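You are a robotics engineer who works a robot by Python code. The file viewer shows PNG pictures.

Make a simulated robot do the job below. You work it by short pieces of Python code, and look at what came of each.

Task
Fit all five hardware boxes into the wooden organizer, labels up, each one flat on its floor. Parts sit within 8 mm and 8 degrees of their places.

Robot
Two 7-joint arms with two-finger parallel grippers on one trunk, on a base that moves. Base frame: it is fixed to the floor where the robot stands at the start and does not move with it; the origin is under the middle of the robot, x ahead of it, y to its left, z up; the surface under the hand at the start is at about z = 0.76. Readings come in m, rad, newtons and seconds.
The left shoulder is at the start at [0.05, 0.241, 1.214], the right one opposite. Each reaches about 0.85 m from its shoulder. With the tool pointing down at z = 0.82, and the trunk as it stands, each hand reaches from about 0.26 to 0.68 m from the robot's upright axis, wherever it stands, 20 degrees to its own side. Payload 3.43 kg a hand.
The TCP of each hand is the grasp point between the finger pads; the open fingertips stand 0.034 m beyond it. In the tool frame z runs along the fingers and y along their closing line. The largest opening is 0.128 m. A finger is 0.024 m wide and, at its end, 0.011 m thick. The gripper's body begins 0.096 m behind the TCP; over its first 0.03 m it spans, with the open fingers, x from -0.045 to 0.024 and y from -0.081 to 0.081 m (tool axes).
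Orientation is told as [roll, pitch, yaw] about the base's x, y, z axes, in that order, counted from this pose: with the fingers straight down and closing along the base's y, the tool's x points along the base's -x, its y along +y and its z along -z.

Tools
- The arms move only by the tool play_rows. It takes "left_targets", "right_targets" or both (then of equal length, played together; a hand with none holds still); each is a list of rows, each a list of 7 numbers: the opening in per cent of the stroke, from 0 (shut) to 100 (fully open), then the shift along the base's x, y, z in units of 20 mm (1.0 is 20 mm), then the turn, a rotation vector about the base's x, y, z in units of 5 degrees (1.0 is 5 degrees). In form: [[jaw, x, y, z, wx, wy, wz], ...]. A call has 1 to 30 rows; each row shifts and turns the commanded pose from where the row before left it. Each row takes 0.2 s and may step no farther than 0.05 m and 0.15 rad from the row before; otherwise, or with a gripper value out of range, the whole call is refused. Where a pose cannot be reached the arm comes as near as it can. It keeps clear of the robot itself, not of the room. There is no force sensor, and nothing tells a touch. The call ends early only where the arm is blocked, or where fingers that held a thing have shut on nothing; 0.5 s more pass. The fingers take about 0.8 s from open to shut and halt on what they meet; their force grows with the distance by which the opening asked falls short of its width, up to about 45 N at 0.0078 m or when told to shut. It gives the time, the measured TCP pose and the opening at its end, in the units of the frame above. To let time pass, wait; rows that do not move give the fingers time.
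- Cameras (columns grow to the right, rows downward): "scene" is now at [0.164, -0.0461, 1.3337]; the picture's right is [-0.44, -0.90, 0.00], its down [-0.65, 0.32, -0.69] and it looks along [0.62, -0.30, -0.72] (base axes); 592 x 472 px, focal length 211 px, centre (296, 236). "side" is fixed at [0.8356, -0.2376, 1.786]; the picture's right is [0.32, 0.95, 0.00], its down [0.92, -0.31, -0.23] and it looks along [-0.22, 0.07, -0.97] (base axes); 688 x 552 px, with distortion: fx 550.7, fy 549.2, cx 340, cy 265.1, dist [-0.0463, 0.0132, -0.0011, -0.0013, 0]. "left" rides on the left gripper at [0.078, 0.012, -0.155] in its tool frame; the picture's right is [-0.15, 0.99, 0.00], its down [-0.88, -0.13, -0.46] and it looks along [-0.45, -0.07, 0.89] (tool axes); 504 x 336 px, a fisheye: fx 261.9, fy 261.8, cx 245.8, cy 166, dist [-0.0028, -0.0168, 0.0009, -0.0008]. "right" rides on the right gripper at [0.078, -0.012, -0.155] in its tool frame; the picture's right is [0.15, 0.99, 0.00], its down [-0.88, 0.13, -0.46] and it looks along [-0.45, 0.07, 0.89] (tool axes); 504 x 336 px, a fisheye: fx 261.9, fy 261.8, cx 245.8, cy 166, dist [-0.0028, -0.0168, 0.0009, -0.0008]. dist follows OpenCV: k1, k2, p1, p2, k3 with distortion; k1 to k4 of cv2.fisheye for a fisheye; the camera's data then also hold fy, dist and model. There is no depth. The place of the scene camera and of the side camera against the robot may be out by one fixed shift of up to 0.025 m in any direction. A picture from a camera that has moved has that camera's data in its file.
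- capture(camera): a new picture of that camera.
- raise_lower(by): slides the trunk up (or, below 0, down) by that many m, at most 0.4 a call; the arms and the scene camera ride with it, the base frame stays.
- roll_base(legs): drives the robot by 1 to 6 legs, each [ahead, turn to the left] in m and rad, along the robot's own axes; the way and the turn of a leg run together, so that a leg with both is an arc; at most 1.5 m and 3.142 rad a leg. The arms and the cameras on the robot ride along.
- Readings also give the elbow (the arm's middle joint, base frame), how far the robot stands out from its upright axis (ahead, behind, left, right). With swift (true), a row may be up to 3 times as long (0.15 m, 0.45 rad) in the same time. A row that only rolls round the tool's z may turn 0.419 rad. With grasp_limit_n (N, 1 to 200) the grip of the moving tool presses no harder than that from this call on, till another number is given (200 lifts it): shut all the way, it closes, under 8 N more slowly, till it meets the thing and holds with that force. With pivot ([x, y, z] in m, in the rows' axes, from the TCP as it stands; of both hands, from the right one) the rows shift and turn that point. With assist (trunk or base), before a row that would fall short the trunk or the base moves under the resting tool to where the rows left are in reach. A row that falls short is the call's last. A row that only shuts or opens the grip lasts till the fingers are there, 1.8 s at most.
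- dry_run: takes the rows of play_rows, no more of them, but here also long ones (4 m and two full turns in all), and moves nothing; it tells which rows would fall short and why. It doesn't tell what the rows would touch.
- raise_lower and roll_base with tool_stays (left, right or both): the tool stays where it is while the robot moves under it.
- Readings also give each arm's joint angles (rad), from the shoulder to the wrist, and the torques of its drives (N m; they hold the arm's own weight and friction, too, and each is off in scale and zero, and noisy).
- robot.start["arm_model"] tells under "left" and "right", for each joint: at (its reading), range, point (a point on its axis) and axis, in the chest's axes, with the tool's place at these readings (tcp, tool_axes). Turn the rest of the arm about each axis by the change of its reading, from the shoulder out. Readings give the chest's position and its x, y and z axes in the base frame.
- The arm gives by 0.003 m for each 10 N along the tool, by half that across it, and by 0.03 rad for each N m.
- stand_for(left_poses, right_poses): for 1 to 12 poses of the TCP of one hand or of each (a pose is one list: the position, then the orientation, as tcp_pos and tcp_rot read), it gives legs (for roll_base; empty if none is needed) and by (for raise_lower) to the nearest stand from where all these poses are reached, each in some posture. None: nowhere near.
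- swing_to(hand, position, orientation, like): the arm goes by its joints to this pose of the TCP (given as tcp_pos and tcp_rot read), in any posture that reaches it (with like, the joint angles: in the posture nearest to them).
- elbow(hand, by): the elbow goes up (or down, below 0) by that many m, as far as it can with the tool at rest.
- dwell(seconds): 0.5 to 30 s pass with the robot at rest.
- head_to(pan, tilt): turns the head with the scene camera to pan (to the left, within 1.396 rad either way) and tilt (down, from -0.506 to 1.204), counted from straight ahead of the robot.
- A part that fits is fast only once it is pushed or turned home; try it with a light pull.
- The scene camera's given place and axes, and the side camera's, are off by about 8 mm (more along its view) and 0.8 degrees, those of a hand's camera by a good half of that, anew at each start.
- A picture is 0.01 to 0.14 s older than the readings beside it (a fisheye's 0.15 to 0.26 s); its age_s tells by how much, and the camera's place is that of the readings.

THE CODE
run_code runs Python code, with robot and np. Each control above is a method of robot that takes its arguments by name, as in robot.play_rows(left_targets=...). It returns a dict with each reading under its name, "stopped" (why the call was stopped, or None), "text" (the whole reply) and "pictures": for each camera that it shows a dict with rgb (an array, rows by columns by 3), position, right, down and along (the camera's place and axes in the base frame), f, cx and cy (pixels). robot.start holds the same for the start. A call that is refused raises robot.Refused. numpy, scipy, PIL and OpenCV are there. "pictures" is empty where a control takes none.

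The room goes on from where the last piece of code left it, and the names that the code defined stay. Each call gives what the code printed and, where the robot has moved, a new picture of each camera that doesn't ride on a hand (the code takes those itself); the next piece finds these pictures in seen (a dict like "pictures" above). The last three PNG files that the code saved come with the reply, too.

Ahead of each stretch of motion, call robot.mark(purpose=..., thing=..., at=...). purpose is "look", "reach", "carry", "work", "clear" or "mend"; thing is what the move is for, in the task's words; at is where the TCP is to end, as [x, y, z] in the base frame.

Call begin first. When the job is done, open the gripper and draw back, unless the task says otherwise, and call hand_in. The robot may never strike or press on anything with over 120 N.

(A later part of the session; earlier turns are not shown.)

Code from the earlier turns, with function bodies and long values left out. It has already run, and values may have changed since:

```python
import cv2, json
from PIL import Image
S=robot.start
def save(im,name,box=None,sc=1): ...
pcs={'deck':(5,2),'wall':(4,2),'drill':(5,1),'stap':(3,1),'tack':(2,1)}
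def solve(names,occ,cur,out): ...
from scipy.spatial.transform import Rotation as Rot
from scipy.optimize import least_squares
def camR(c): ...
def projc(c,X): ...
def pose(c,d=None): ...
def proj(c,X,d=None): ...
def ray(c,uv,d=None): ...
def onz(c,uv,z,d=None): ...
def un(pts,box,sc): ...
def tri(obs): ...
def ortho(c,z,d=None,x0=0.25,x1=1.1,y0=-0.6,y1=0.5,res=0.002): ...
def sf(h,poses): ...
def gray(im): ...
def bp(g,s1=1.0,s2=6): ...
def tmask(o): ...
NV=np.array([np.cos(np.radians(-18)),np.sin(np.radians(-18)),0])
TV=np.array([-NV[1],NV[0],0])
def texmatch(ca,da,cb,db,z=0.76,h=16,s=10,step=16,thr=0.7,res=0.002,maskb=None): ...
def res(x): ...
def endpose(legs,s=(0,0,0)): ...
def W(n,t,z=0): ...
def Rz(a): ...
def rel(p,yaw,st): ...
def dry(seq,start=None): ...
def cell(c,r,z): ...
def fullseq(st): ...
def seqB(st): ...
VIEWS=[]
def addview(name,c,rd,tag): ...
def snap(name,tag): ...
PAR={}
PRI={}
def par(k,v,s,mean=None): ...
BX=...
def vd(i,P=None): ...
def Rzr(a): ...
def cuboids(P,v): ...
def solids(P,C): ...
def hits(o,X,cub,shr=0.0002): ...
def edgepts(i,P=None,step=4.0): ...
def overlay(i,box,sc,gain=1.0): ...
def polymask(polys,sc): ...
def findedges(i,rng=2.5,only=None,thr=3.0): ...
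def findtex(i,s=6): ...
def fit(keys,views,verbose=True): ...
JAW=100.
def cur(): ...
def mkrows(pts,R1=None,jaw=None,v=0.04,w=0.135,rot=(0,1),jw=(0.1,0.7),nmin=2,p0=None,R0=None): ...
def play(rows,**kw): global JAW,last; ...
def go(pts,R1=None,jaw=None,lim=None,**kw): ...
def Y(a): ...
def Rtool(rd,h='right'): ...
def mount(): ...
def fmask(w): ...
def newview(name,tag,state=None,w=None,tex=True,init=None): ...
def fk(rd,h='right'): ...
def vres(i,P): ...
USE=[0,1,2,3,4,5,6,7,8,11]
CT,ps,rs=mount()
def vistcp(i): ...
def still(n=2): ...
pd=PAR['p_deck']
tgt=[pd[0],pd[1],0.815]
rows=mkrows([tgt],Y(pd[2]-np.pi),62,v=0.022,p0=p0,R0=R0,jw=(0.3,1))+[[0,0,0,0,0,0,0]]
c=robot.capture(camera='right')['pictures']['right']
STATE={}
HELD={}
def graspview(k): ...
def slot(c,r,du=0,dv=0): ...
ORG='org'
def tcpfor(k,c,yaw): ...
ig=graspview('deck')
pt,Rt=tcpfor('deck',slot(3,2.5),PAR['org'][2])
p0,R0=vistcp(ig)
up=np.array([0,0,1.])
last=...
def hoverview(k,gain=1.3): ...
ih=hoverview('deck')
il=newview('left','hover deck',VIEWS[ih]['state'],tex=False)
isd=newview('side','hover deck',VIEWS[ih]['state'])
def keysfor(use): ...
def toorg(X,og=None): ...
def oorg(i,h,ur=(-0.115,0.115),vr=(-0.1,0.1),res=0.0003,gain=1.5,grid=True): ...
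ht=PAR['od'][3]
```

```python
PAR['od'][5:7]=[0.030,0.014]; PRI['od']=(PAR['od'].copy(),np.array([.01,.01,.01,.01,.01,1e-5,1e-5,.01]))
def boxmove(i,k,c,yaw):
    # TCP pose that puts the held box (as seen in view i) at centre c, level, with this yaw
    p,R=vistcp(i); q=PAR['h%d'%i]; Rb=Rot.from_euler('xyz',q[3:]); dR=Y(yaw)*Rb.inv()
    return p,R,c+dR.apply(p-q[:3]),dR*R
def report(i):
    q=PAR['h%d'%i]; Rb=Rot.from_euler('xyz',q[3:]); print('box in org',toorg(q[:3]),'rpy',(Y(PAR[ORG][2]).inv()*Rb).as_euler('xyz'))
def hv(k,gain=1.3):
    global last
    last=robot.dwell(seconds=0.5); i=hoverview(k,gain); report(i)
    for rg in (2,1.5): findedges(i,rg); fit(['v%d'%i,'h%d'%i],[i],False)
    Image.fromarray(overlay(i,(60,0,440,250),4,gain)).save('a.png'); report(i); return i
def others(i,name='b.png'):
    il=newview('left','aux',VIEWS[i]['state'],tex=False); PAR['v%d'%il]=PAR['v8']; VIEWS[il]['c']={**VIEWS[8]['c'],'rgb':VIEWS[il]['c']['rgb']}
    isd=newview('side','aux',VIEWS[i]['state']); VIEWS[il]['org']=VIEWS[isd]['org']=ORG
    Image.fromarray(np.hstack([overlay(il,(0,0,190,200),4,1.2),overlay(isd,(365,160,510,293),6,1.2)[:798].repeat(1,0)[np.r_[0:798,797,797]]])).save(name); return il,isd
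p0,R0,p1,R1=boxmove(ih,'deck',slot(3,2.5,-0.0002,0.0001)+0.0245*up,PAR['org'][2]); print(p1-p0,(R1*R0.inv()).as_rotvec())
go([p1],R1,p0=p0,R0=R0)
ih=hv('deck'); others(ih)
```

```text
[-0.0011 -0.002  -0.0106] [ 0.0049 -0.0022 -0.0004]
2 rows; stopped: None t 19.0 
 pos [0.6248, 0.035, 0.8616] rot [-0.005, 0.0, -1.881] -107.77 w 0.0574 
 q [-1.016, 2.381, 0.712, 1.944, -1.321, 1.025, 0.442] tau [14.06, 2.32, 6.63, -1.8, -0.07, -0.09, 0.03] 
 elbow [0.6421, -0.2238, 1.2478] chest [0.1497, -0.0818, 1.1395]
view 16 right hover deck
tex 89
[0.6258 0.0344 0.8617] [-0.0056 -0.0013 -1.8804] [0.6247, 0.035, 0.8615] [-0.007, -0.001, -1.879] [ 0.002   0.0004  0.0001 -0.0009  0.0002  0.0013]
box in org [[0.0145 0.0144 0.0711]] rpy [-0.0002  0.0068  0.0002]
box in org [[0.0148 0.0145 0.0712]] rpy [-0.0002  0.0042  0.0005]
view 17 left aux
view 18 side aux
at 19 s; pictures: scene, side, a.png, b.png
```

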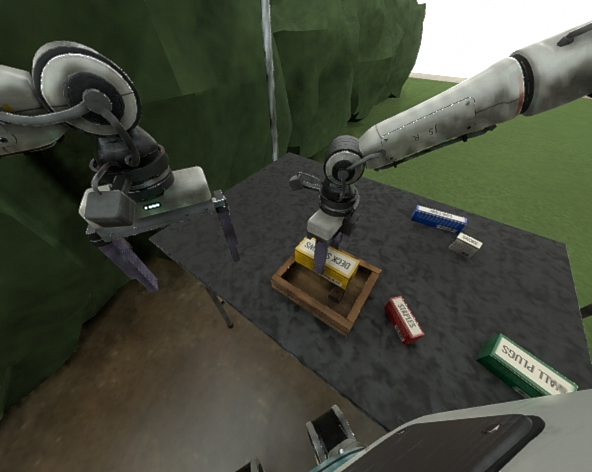

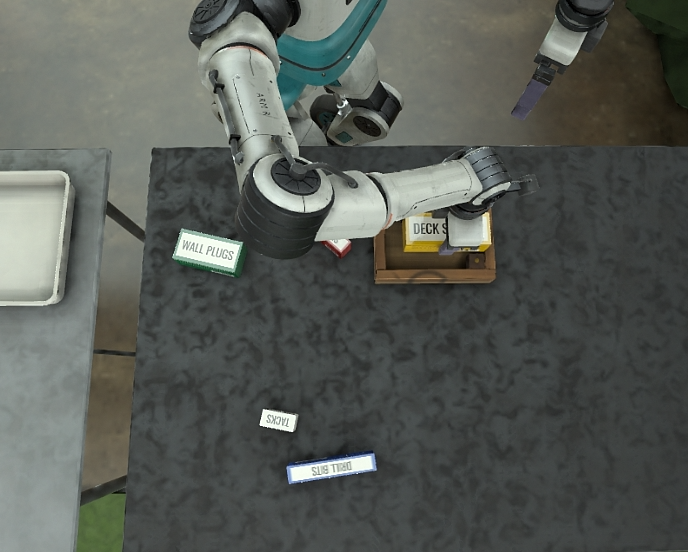

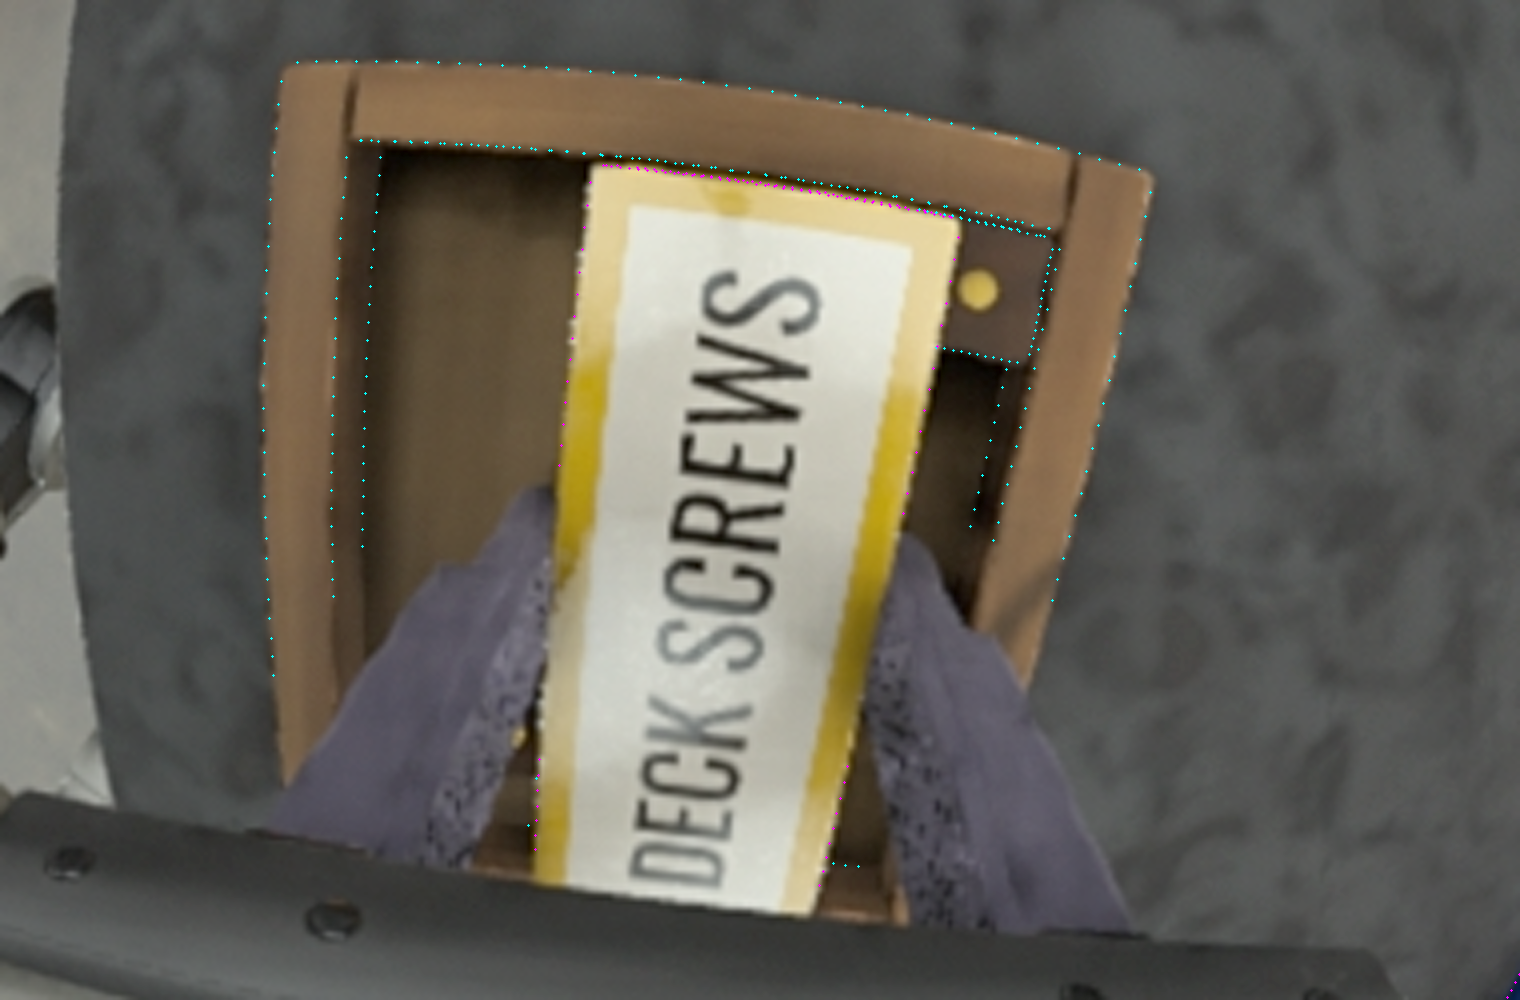

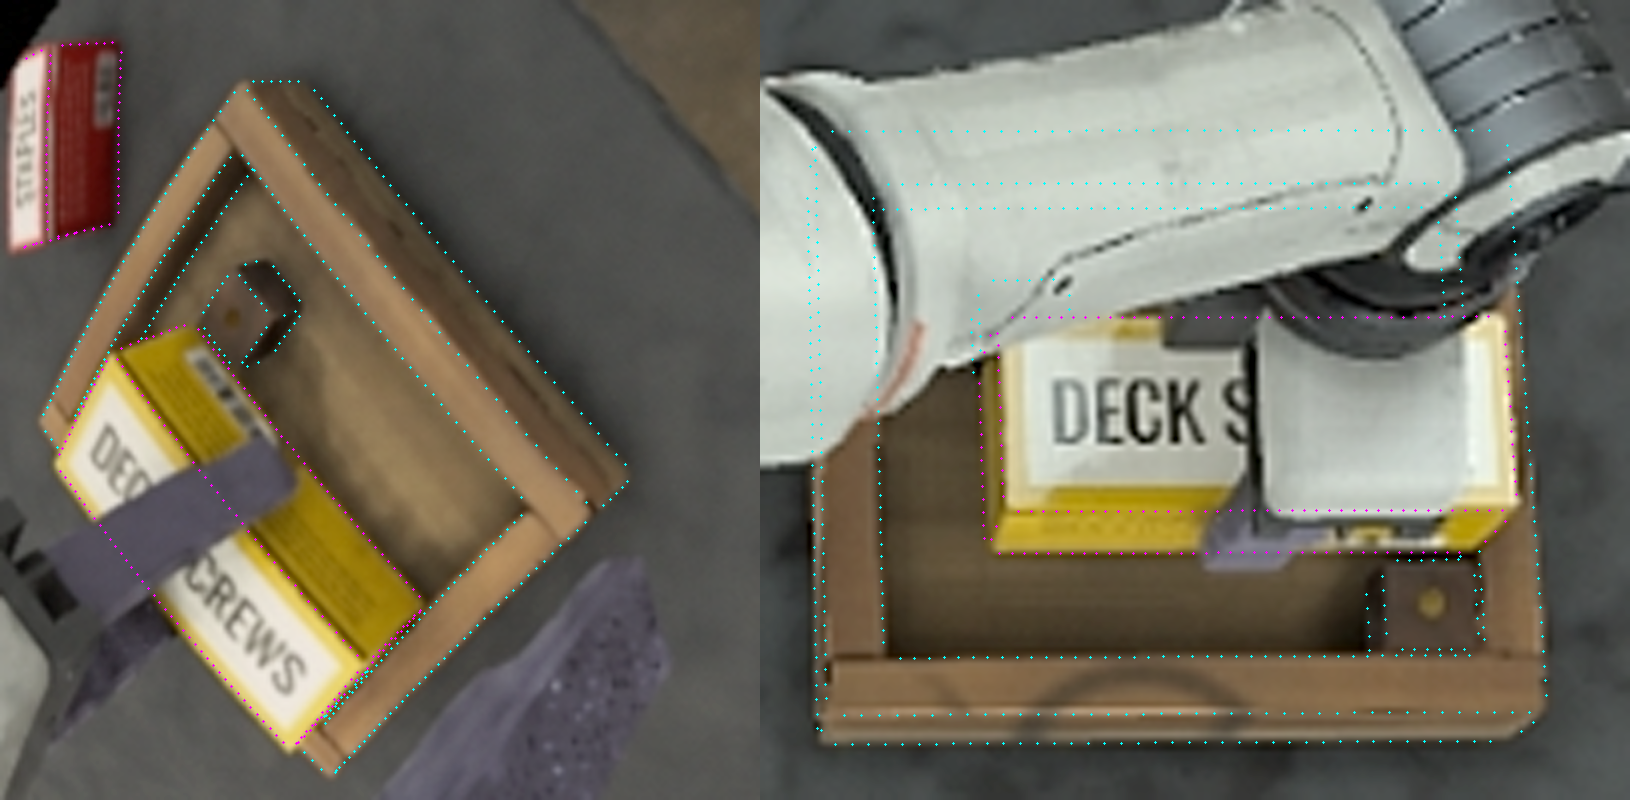

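```python
p0,R0=vistcp(ih)
go([p0+0.0004*NV-0.0247*up],None,p0=p0,R0=R0,v=0.006)
ih=hv('deck'); others(ih)
```

```text
5 rows; stopped: None t 20.8 
 pos [0.6264, 0.0339, 0.8368] rot [-0.004, 0.002, -1.881] -107.77 w 0.0574 
 q [-1.07, 2.4, 0.688, 1.929, -1.361, 0.965, 0.457] tau [13.77, 2.27, 5.52, -1.02, -0.09, -0.37, 0.04] 
 elbow [0.6441, -0.2139, 1.2394] chest [0.1496, -0.0819, 1.1396]
view 19 right hover deck
tex 69
[0.6272 0.0341 0.837 ] [-0.0052  0.0014 -1.8802] [0.6261, 0.0339, 0.8368] [-0.004, 0.0, -1.88] [ 0.0014 -0.0002 -0.0006 -0.0013  0.0008 -0.0007]
box in org [[0.0147 0.0158 0.0464]] rpy [-0.0006  0.0041  0.0004]
box in org [[0.0151 0.0161 0.046 ]] rpy [-0.0005  0.0013  0.0002]
view 20 left aux
view 21 side aux
at 21 s; pictures: scene, side, a.png, b.png
```

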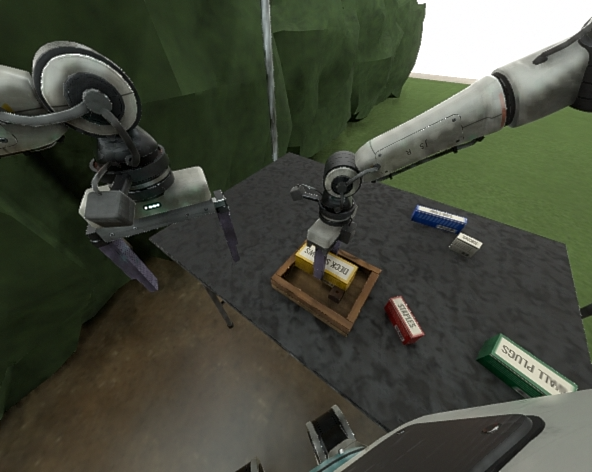

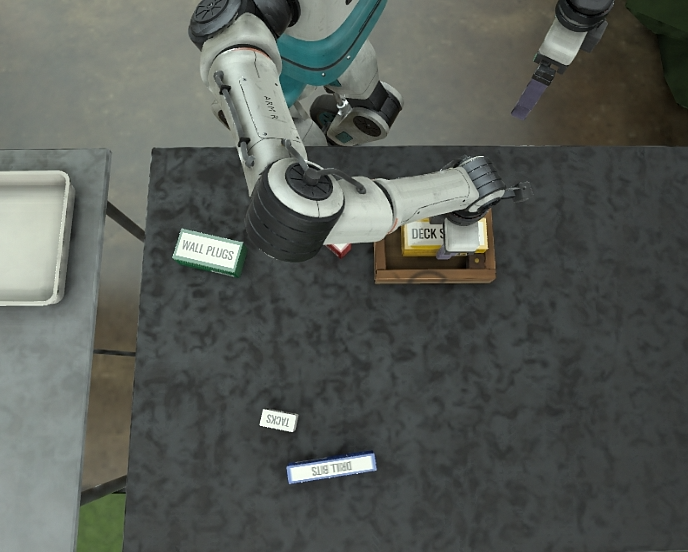

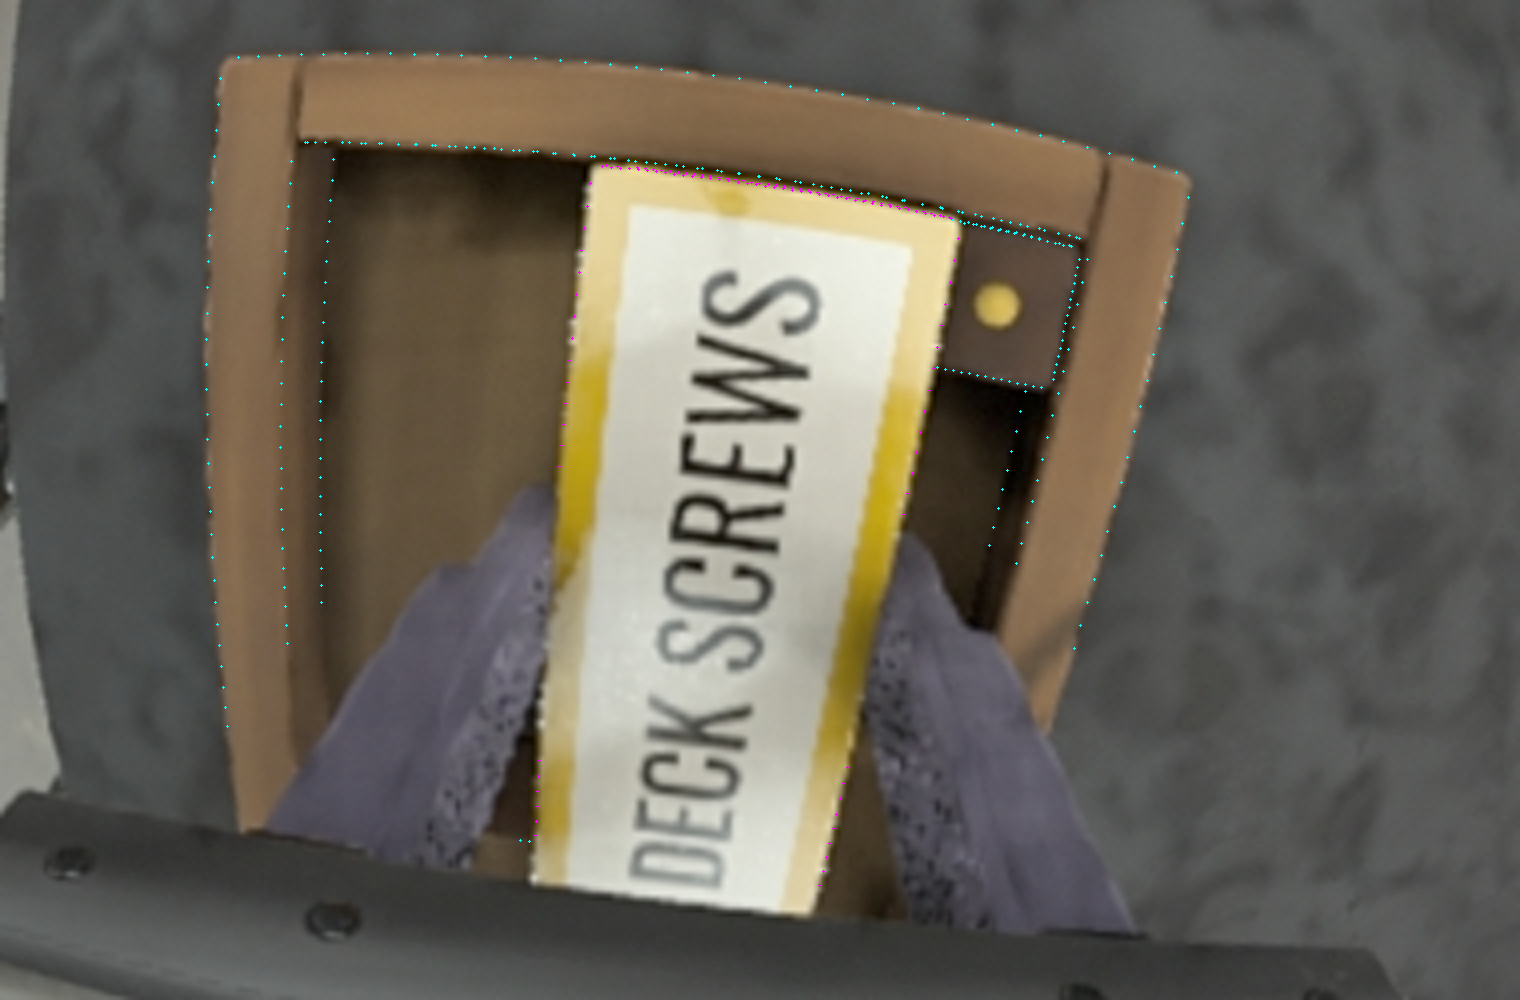

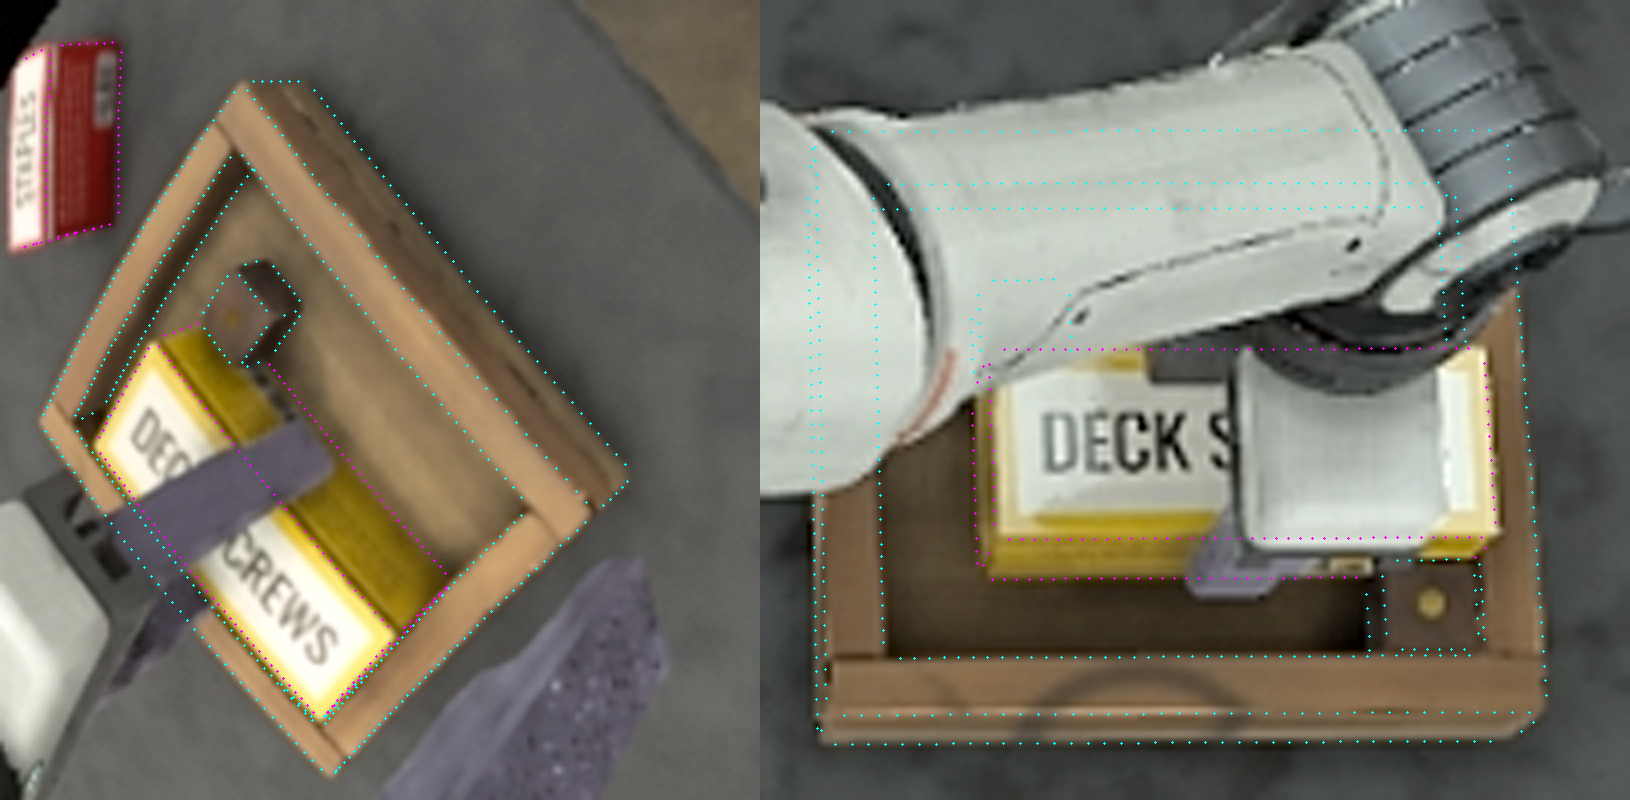

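```python
USE.append(ih)
play([[0,*map(float,(-0.0011*NV-0.0004*up)/0.02),0,0,0],[0,0,0,-0.1,0,0,0]])
ih=hv('deck')
```

```text
2 rows; stopped: None t 21.9 
 pos [0.6251, 0.0353, 0.8365] rot [-0.004, 0.002, -1.881] -107.77 w 0.0574 
 q [-1.07, 2.403, 0.688, 1.929, -1.363, 0.963, 0.463] tau [11.5, 2.48, 5.85, -0.97, 0.44, -0.33, -0.02] 
 elbow [0.6439, -0.2172, 1.2414] chest [0.1494, -0.082, 1.1396]
view 22 right hover deck
tex 69
[0.6258 0.0351 0.837 ] [-0.0055  0.0014 -1.8808] [0.6246, 0.0356, 0.8365] [-0.004, 0.002, -1.88] [ 0.0012 -0.0003 -0.0005 -0.0004  0.0005 -0.0005]
box in org [[0.0152 0.0142 0.0465]] rpy [-0.0003  0.0041 -0.0002]
box in org [[0.0156 0.0144 0.0459]] rpy [-0.0003  0.0004 -0.0006]
at 22 s; pictures: scene, side, a.png
```

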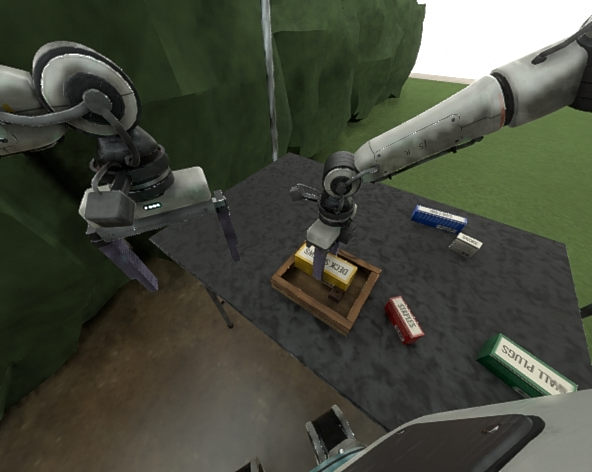

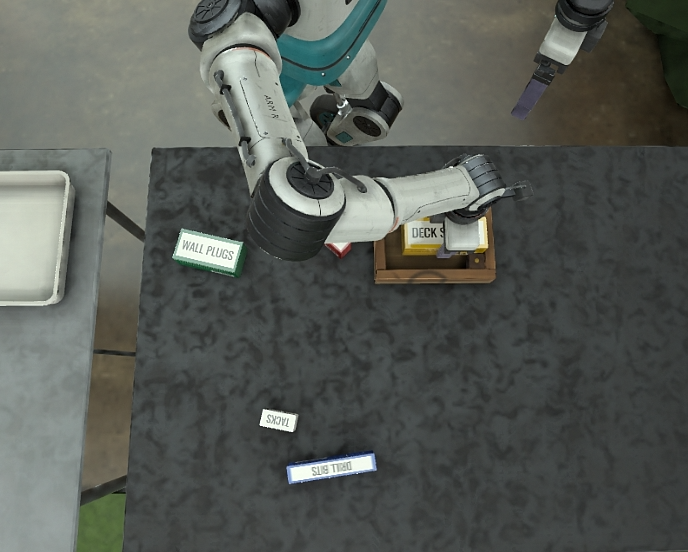

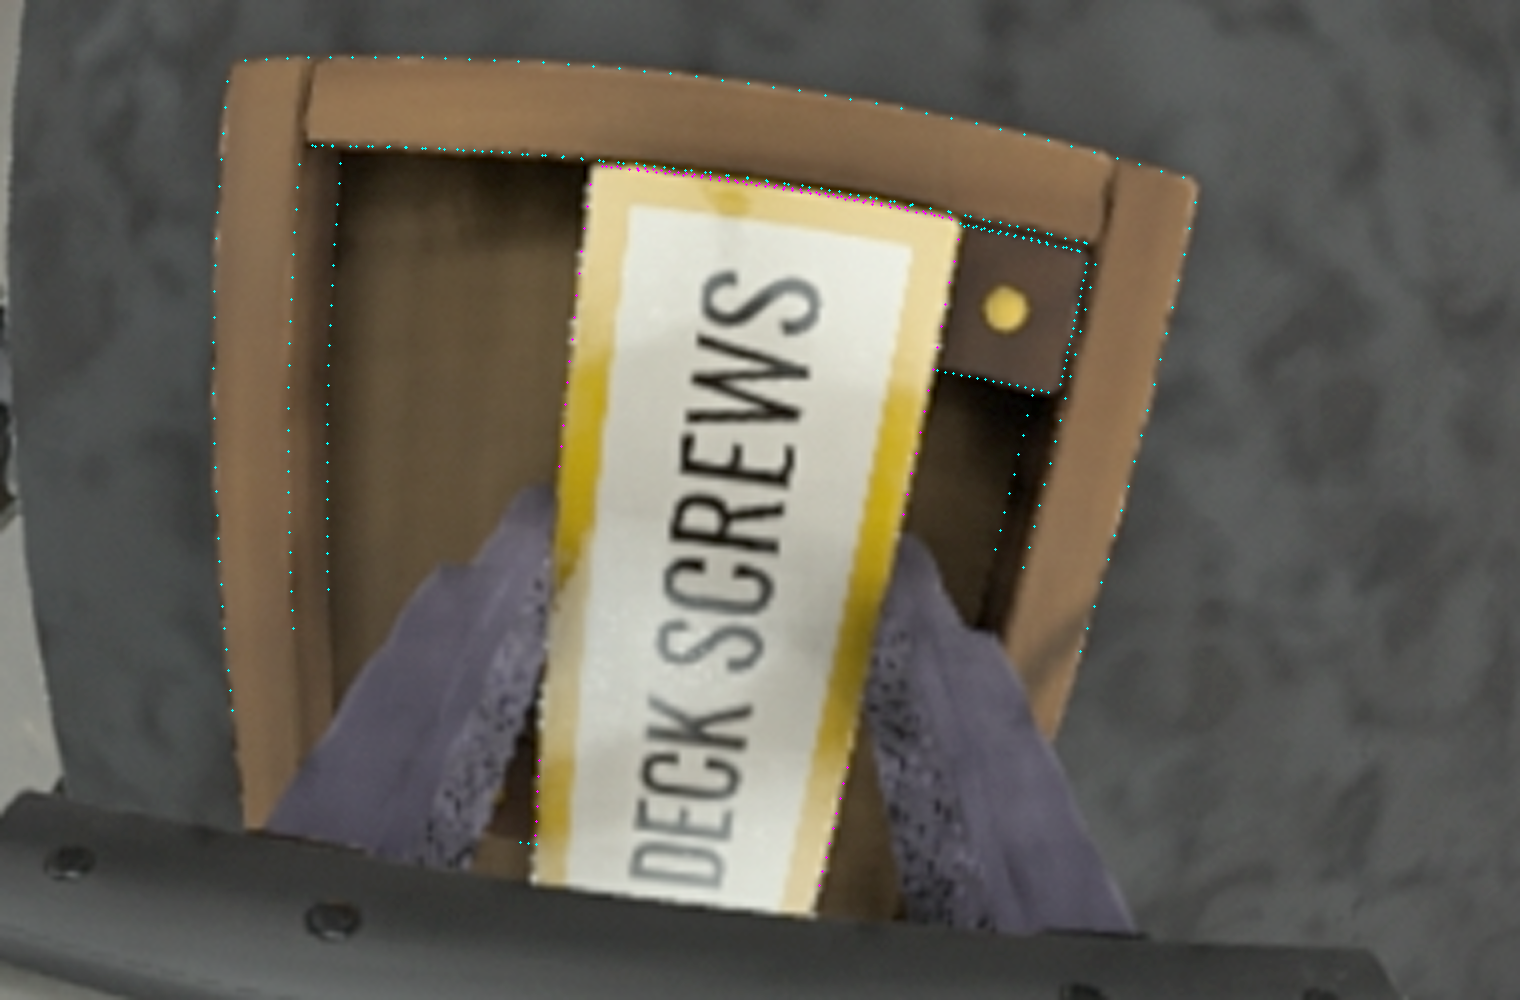

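```python
for k,(a,b) in pcs.items(): par('d_'+k,[a*0.03-0.002,b*0.03-0.002],0.00015)
PAR['od'][4]=0.0223; PRI['od'][0][4]=0.0223; PRI['od'][1][4]=0.0001
for it in range(2):
    for i in USE: findedges(i,1.25)
    fit(keysfor(USE),USE,False)
for k in ['zt','org','od','H','m_right']+['p_'+k for k in BX]+['d_'+k for k in BX]: print(k,PAR[k])
def placed(k,i):
    q=PAR['h%d'%i]; par('in_'+k,[q[0],q[1],q[5]],[0.001,0.001,0.01]); STATE[k]='in_'+k
placed('deck',ih)
def gp(k,off,z):
    q=PAR['p_'+k]; return np.array([q[0]+off*np.cos(q[2]),q[1]+off*np.sin(q[2]),z])
ZG=PAR['zt'][0]+0.027+0.034
g=gp('drill',-0.0595,ZG); print(g,g@NV,g@TV)
p0,R0=cur()
JAW=56.
rows=mkrows([p0+0.085*up,g+0.085*up-0.02*NV,g+0.043*up],Y(PAR['p_drill'][2]-np.pi),42,rot=(0.2,0.8),jw=(0.3,0.7),v=0.042)
d=robot.dry_run(right_targets=rows+[[42,0,0,-0.043/0.02,0,0,0]]); print(d['text']); print(np.array(rows)[:4])
```

```text
zt [0.7577]
org [0.6074 0.0247 1.2616]
od [0.091  0.0759 0.0174 0.0451 0.0223 0.03   0.014  0.0452]
H [0.0482]
m_right [ 0.0057  0.0039 -0.0033 -0.0006 -0.0012  0.0006]
p_deck [ 0.7305 -0.2973  1.4201]
p_wall [ 0.5156 -0.3793  0.9888]
p_stap [ 0.5535 -0.1618  0.5418]
p_tack [ 0.8458 -0.345   1.0659]
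p_drill [ 0.9473 -0.2816  1.405 ]
d_deck [0.1484 0.0587]
d_wall [0.118  0.0576]
d_stap [0.0878 0.0278]
d_tack [0.0581 0.0281]
d_drill [0.1479 0.0277]
[ 0.9375 -0.3403  0.8187] 0.9967389555498775 -0.03390903024728335
right hand would fall short: row 16, 17 (row 16: joint 1 at its end (1 is at the shoulder); short by 0.008 m and 0.0 rad; another posture of the arm reaches the last pose; with assist the robot looks for a place from which the rows are in reach)
[[56.      0.0405 -0.0509  0.6048 -0.     -0.      0.    ]
 [56.      0.3413 -0.4294  1.0889 -0.     -0.      0.    ]
 [56.      0.9335 -1.1744  1.0624 -0.     -0.      0.    ]
 [56.      1.178  -1.4819  0.6025 -0.0007 -0.0008  0.0347]]
at 22 s; pictures: scene, side
```

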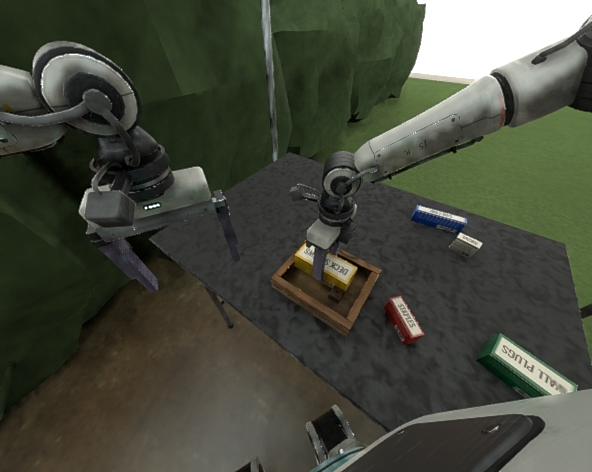

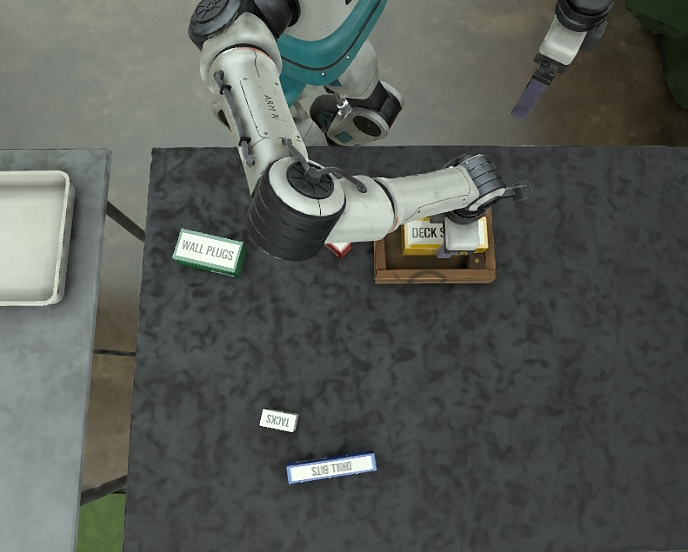

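```python
Rg=Y(PAR['p_drill'][2]-np.pi)
for dz in [0,0.02,0.04,0.06]:
  for via in [None,np.array([0.75,-0.3,0.9])]:
    g2=g+dz*up
    cps=[p0+0.02*up,p0+(0.07)*up]+([via+dz*up] if via is not None else [])+[g2+0.07*up-0.02*NV,g2+0.043*up]
    rows=mkrows(cps,Rg,42,rot=(0.2,0.8),jw=(0.3,0.7),v=0.042)
    ex=[[42,0,0,-0.043/0.02/3,0,0,0]]*3+[[42,*map(float,0.003*NV/0.02),0,0,0]]*3
    d=robot.dry_run(right_targets=rows+ex); print(dz,via is not None,len(rows),d['text'][:200])
```

```text
0 False 16 right hand would fall short: row 16, 17, 18, 19 (row 16: joint 1 at its end (1 is at the shoulder); short by 0.007 m and 0.0 rad; the last pose is in reach with the trunk moved by -0.05 m; with assist
0 True 17 right hand would fall short: row 17, 18, 19, 20 (row 17: joint 1 at its end (1 is at the shoulder); short by 0.007 m and 0.0 rad; the last pose is in reach with the trunk moved by -0.05 m; with assist
0.02 False 16 right hand would fall short: row 17, 18, 19 (row 17: joint 1 at its end (1 is at the shoulder); short by 0.008 m and 0.0 rad; another posture of the arm reaches the last pose; with assist the robot lo
0.02 True 17 right hand would fall short: row 18, 19, 20 (row 18: joint 1 at its end (1 is at the shoulder); short by 0.009 m and 0.017 rad; another posture of the arm reaches the last pose; with assist the robot 
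0.04 False 16 right hand would fall short: row 19 (row 19: joint 1 at its end (1 is at the shoulder); short by 0.008 m and 0.0 rad; another posture of the arm reaches the last pose; with assist the robot looks for 
0.04 True 17 right hand would fall short: row 20 (row 20: joint 1 at its end (1 is at the shoulder); short by 0.016 m and 0.0 rad; another posture of the arm reaches the last pose; with assist the robot looks for 
0.06 False 16 right hand would fall short: row 20 (row 20: joint 1 at its end (1 is at the shoulder); short by 0.003 m and 0.0 rad; another posture of the arm reaches the last pose; with assist the robot looks for 
0.06 True 17 right hand would fall short: row 21 (row 21: joint 1 at its end (1 is at the shoulder); short by 0.003 m and 0.0 rad; another posture of the arm reaches the last pose; with assist the robot looks for
at 22 s; pictures: scene, side
```

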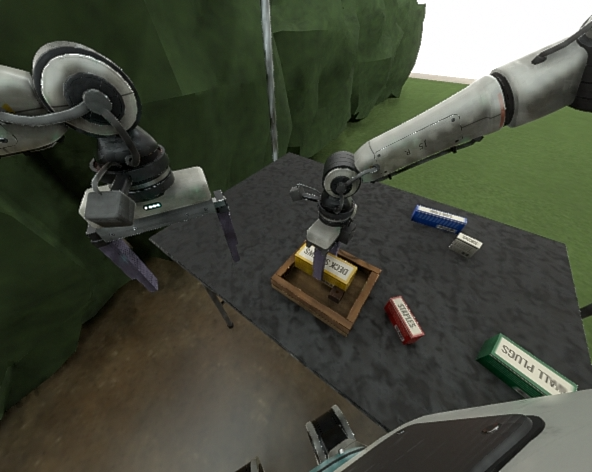

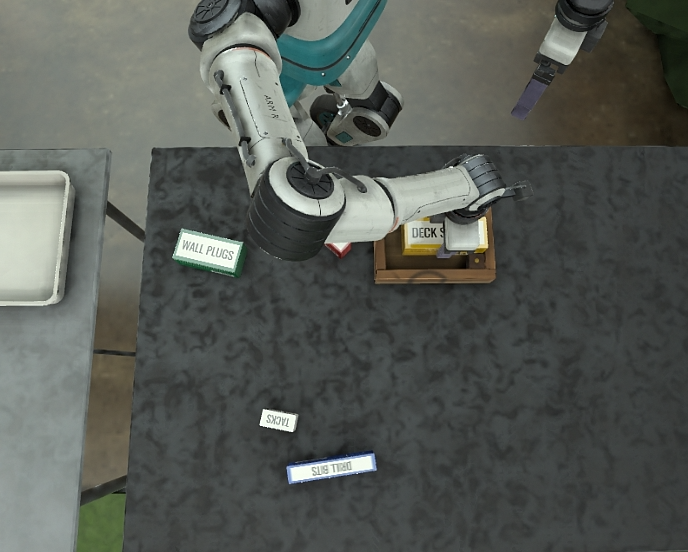

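```python
def fkq(q,rd=None):
    rd=rd or last; A=S['arm_model']['right']; R=np.eye(3); t=np.zeros(3); pts=[]; Rc=np.array(rd['chest axes']).T; pc=np.array(rd['chest position'])
    for qq,a,p,ax in zip(q,A['at'],A['point'],A['axis']):
        pts.append(Rc@(R@p+t)+pc)
        ax=np.array(ax)/np.linalg.norm(ax); Rj=Rot.from_rotvec(ax*(qq-a)).as_matrix(); t=t+R@(p-Rj@p); R=R@Rj
    return Rc@(R@A['tcp']+t)+pc,Rot.from_matrix(Rc@R@np.array(A['tool_axes']).T@np.diag([-1,1,-1])),np.array(pts)
RG=np.array(S['arm_model']['right']['range'])
def ik(p,R,q0,q1=None,rd=None):
    def f(q):
        a,b,_=fkq(q,rd); return np.r_[(a-p)*1000,(b*R.inv()).as_rotvec()*300,0 if q1 is None else (q[0]-q1)*3,(q-q0)*0.01]
    o=least_squares(f,np.clip(q0,RG[:,0]+.02,RG[:,1]-.02),bounds=(RG[:,0],RG[:,1])); return o.x,np.linalg.norm(o.fun[:6])
qc=np.array(last['right_joint angles'])
qa,e=ik(p0+0.06*up,R0,qc); print(qa,e)
for q1 in [0.3,0.6,0.9,1.2,1.5]:
    qb,e=ik(g+0.06*up,Rg,np.array([q1,1.1,-q1,0.4,-1.5,1.5,0.5]),q1); print(q1,qb,round(e,2),fkq(qb)[2][3], ik(g,Rg,qb)[0])
    print(np.array([np.r_[fkq(qa+(qb-qa)*s)[0],fkq(qa+(qb-qa)*s)[1].as_euler('xyz')] for s in np.linspace(0,1,6)]))
```

```text
[-0.9428  2.3706  0.7393  1.9523 -1.2579  1.094   0.4191] 1.1135218506957165e-07
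0.3 [ 1.007   1.0189 -0.0005  0.5559 -2.6571  1.78   -1.4743] 0.12 [ 0.6415 -0.3103  1.0696] [ 0.9349  0.9807  0.0192  0.4572 -2.6422  1.6336 -1.493 ]
[[ 0.6246  0.0356  0.8965 -0.004   0.002  -1.88  ]
 [ 0.8546 -0.0546  1.0504  0.4094  0.2575 -1.903 ]
 [ 0.9602 -0.2564  1.1353  0.6218  0.306  -2.0325]
 [ 0.9733 -0.419   1.0778  0.5456  0.2218 -2.1718]
 [ 0.9563 -0.4396  0.9524  0.2911  0.0769 -2.0944]
 [ 0.9374 -0.3402  0.8787  0.0002  0.     -1.7366]]
0.6 [ 1.008   1.0187 -0.0006  0.5549 -2.6579  1.7798 -1.4747] 0.07 [ 0.6415 -0.3102  1.0697] [ 0.9349  0.9806  0.0197  0.4572 -2.6426  1.6336 -1.4931]
[[ 0.6246  0.0356  0.8965 -0.004   0.002  -1.88  ]
 [ 0.8547 -0.0546  1.0506  0.4097  0.2578 -1.903 ]
 [ 0.9604 -0.2565  1.1355  0.6221  0.3063 -2.0327]
 [ 0.9734 -0.4193  1.0778  0.5458  0.2221 -2.1722]
 [ 0.9564 -0.4398  0.9524  0.2911  0.077  -2.0947]
 [ 0.9374 -0.3403  0.8787  0.0001  0.     -1.7366]]
0.9 [ 1.0089  1.0186 -0.001   0.5539 -2.6584  1.7795 -1.4751] 0.02 [ 0.6416 -0.3101  1.0699] [ 0.9349  0.9806  0.0198  0.4572 -2.6427  1.6336 -1.4931]
[[ 0.6246  0.0356  0.8965 -0.004   0.002  -1.88  ]
 [ 0.8548 -0.0546  1.0507  0.4099  0.258  -1.9031]
 [ 0.9604 -0.2567  1.1356  0.6224  0.3066 -2.033 ]
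 [ 0.9734 -0.4195  1.0779  0.5458  0.2223 -2.1726]
 [ 0.9564 -0.4399  0.9523  0.291   0.0771 -2.095 ]
 [ 0.9375 -0.3403  0.8787  0.      0.     -1.7366]]
1.2 [ 1.2     1.1967 -0.8955  0.5536 -1.9195  1.6261 -1.3404] 0.0 [ 0.6369 -0.3408  1.105 ] [ 1.0819  1.1375 -0.8831  0.4572 -1.8703  1.4957 -1.3806]
[[ 0.6246  0.0356  0.8965 -0.004   0.002  -1.88  ]
 [ 0.8354 -0.0813  1.0058  0.2813  0.17   -2.0273]
 [ 0.9248 -0.2628  1.0461  0.3625  0.214  -2.166 ]
 [ 0.9363 -0.3837  0.985   0.2708  0.1586 -2.202 ]
 [ 0.9306 -0.3943  0.9003  0.1153  0.0727 -2.0458]
 [ 0.9375 -0.3403  0.8787  0.      0.     -1.7366]]
1.5 [ 1.5     1.2335 -1.5752  0.5536 -1.5223  1.5134 -1.3235] 0.0 [ 0.6372 -0.3447  1.1309] [ 1.3214  1.1732 -1.5561  0.4572 -1.4183  1.3899 -1.3728]
[[ 0.6246  0.0356  0.8965 -0.004   0.002  -1.88  ]
 [ 0.8287 -0.108   0.988   0.2243  0.1307 -2.1132]
 [ 0.8987 -0.29    0.9982  0.2191  0.1731 -2.282 ]
 [ 0.899  -0.3831  0.919   0.0878  0.1341 -2.2754]
 [ 0.902  -0.3746  0.8514 -0.0197  0.0808 -2.0572]
 [ 0.9375 -0.3403  0.8787  0.     -0.     -1.7366]]
at 22 s; pictures: none, as the robot has not moved
```

```python
robot.mark(purpose='clear',thing='deck screws box',at=list(map(float,p0+0.06*up)))
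JAW=56.
play([[56,0,0,0,0,0,0]]+mkrows([p0+0.062*up],v=0.03))
robot.mark(purpose='reach',thing='drill bits box',at=list(map(float,g)))
qb,e=ik(g+0.075*up,Rg,np.array([1.2,1.2,-0.9,0.55,-1.9,1.6,-1.34]),1.25)
try:
    last=robot.swing_to(hand='right',position=list(map(float,g+0.075*up)),orientation=list(map(float,Rg.as_euler('xyz'))),like=list(map(float,qb))); print(last['text'])
    last=robot.dwell(seconds=0.5)
    i=newview('right','over drill',STATE); Image.fromarray(overlay(i,(60,0,440,250),4,1.3)).save('a.png'); print(vistcp(i)[0],vistcp(i)[1].as_euler('xyz'))
except robot.Refused as e: print('refused',e)
```

```text
4 rows; stopped: None t 24.1 
 pos [0.6245, 0.0359, 0.8961] rot [-0.002, 0.004, -1.88] -107.72 w 0.0716 
 q [-0.939, 2.358, 0.744, 1.958, -1.264, 1.1, 0.419] tau [11.74, 2.43, 5.19, -1.74, 0.06, 0.04, -0.01] 
 elbow [0.6358, -0.2409, 1.2618] chest [0.1493, -0.0819, 1.1398]
time_s: 28.8
left_tcp_pos: [0.4484, 0.2432, 0.9773]
left_tcp_rot: [0.001, -0.001, 0.762]
left_width: 0.128
left_joint angles: [1.789, 0.295, -1.602, 1.611, -1.361, 1.593, -1.826]
left_joint torques: [13.26, 1.45, 7.34, -1.79, 0.15, 0.03, 0.1]
left_elbow: [0.1832, 0.385, 1.2039]
right_tcp_pos: [0.9378, -0.3395, 0.8945]
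right_tcp_rot: [0.002, 0.002, -1.733]
right_width: 0.0716
right_joint angles: [1.25, 1.203, -0.906, 0.56, -1.941, 1.66, -1.344]
right_joint torques: [9.9, 4.25, 3.04, 1.84, -0.04, 0.08, -0.03]
right_elbow: [0.6391, -0.3429, 1.1117]
trunk travel left (down, up): [-0.31, 0.091]
robot x, y, heading: [0.1469, -0.0828, 0.767]
stands out: [0.485, 0.28, 0.367, 0.798]
chest position: [0.1485, -0.082, 1.1394]
chest axes: [[0.723, 0.6908, -0.0001], [-0.6908, 0.723, 0.0], [0.0001, 0.0001, 1.0]]
head pan, tilt: [-0.456, 0.81]
view 23 right over drill
tex 31
[ 0.9381 -0.3403  0.8944] [ 0.0047 -0.0008 -1.7325]
at 29 s; pictures: scene, side, a.png
```

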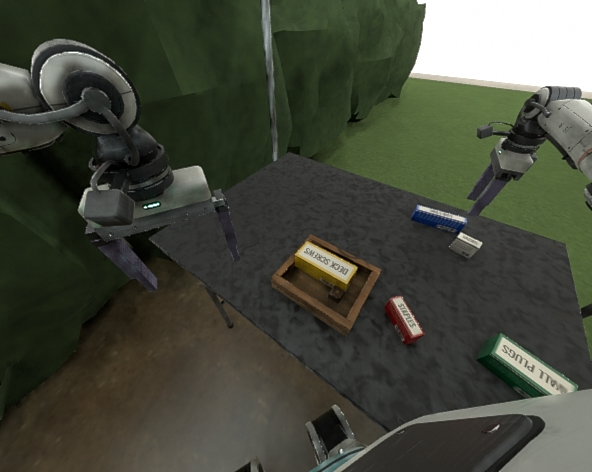

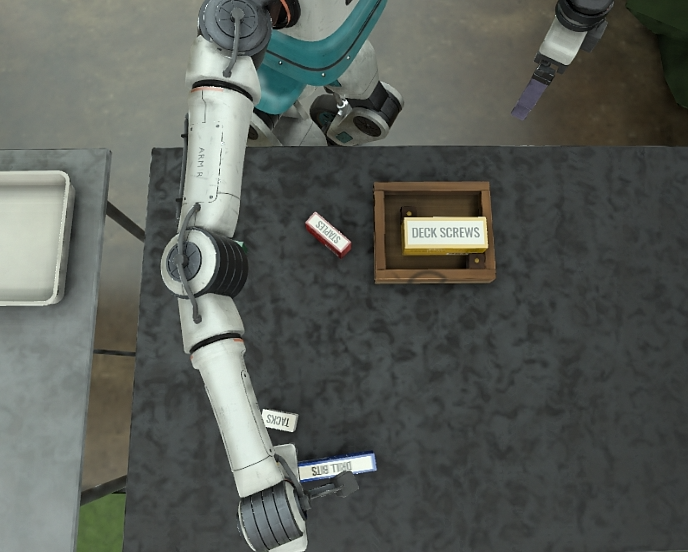

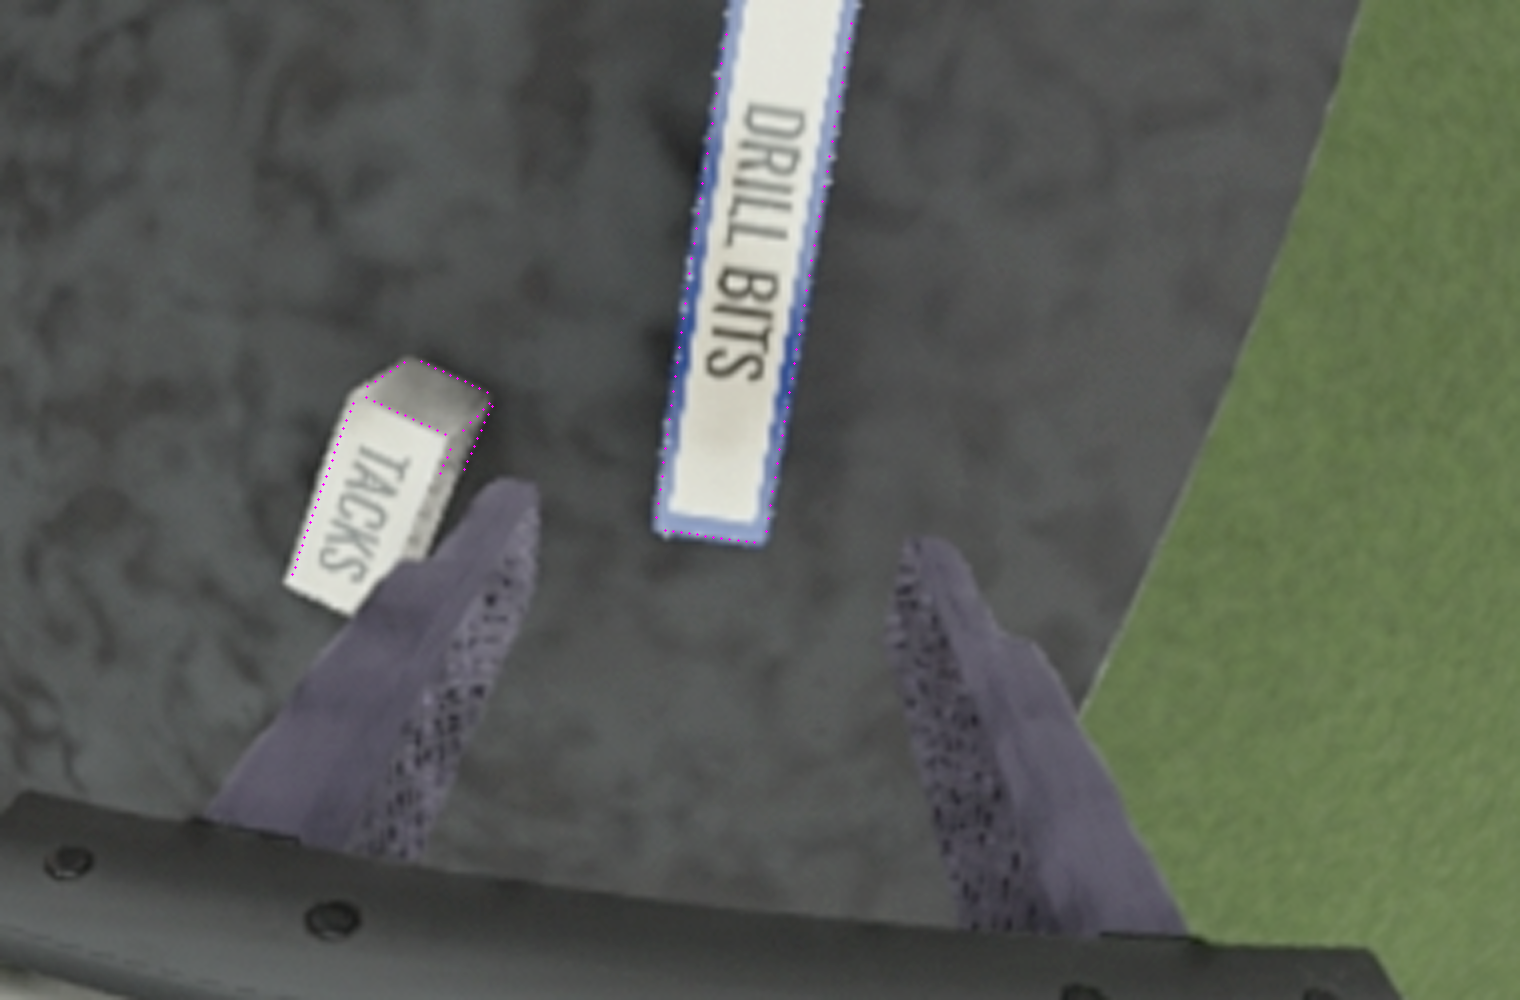

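```python
USE.append(i); findedges(i,2)
il,isd=others(i)
for j in(il,isd): findedges(j,1.5,only=['deck','outer','inner'])
USE+= [isd]
fit(keysfor(USE),USE,False); findedges(i,1.5); fit(keysfor(USE),USE,False)
for k in ['zt','org','H','p_drill','p_tack','in_deck']: print(k,PAR[k])
print('deck in org',toorg([*PAR['in_deck'][:2],0]),PAR['in_deck'][2]-PAR['org'][2])
g=gp('drill',-0.0595,ZG); p0,R0=vistcp(i); print(g,p0)
rows=mkrows([g],Y(PAR['p_drill'][2]-np.pi),38,v=0.022,p0=p0,R0=R0,jw=(0,0.8))+[[0,0,0,0,0,0,0]]
d=robot.dry_run(right_targets=rows); print(d['text'])
if 'every row' in d['text']:
    play(rows,grasp_limit_n=200); ig=graspview('drill'); Image.fromarray(overlay(ig,(60,0,440,250),4,1.3)).save('a.png')
```

```text
view 24 left aux
view 25 side aux
zt [0.7579]
org [0.6074 0.0246 1.2613]
H [0.0482]
p_drill [ 0.947  -0.2816  1.4035]
p_tack [ 0.8452 -0.3447  1.065 ]
in_deck [0.6256 0.0357 1.2617]
deck in org [[ 0.0162  0.0139 -0.7579]] 0.0003677334303002766
[ 0.9371 -0.3403  0.8187] [ 0.9382 -0.3402  0.8935]
every row is in reach
5 rows; stopped: None t 31.5 
 pos [0.9349, -0.3402, 0.8193] rot [0.002, 0.0, -1.739] -99.64 w 0.0278 
 q [1.068, 1.159, -0.895, 0.501, -1.847, 1.497, -1.354] tau [9.92, 6.16, 3.0, 1.52, 0.05, -0.13, -0.06] 
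 elbow [0.6363, -0.3342, 1.0829] chest [0.1484, -0.0821, 1.1394]
view 26 right grip drill
tex 9
v26 [ 0.0015 -0.001   0.0022  0.0014 -0.0004 -0.003 ] +- [0.3 0.6 0.2 2.7 1.3 0.8]
p_gdrill [ 0.9466 -0.2819  1.3947] +- [0.2 0.2 2.5]
tcp [ 0.9363 -0.3394  0.818 ] [-0.0007 -0.0003 -1.7388] in hand [-0.0584  0.0006 -0.036 ] [-0.0007 -0.0003  3.1335]
at 32 s; pictures: scene, side, b.png, a.png
```

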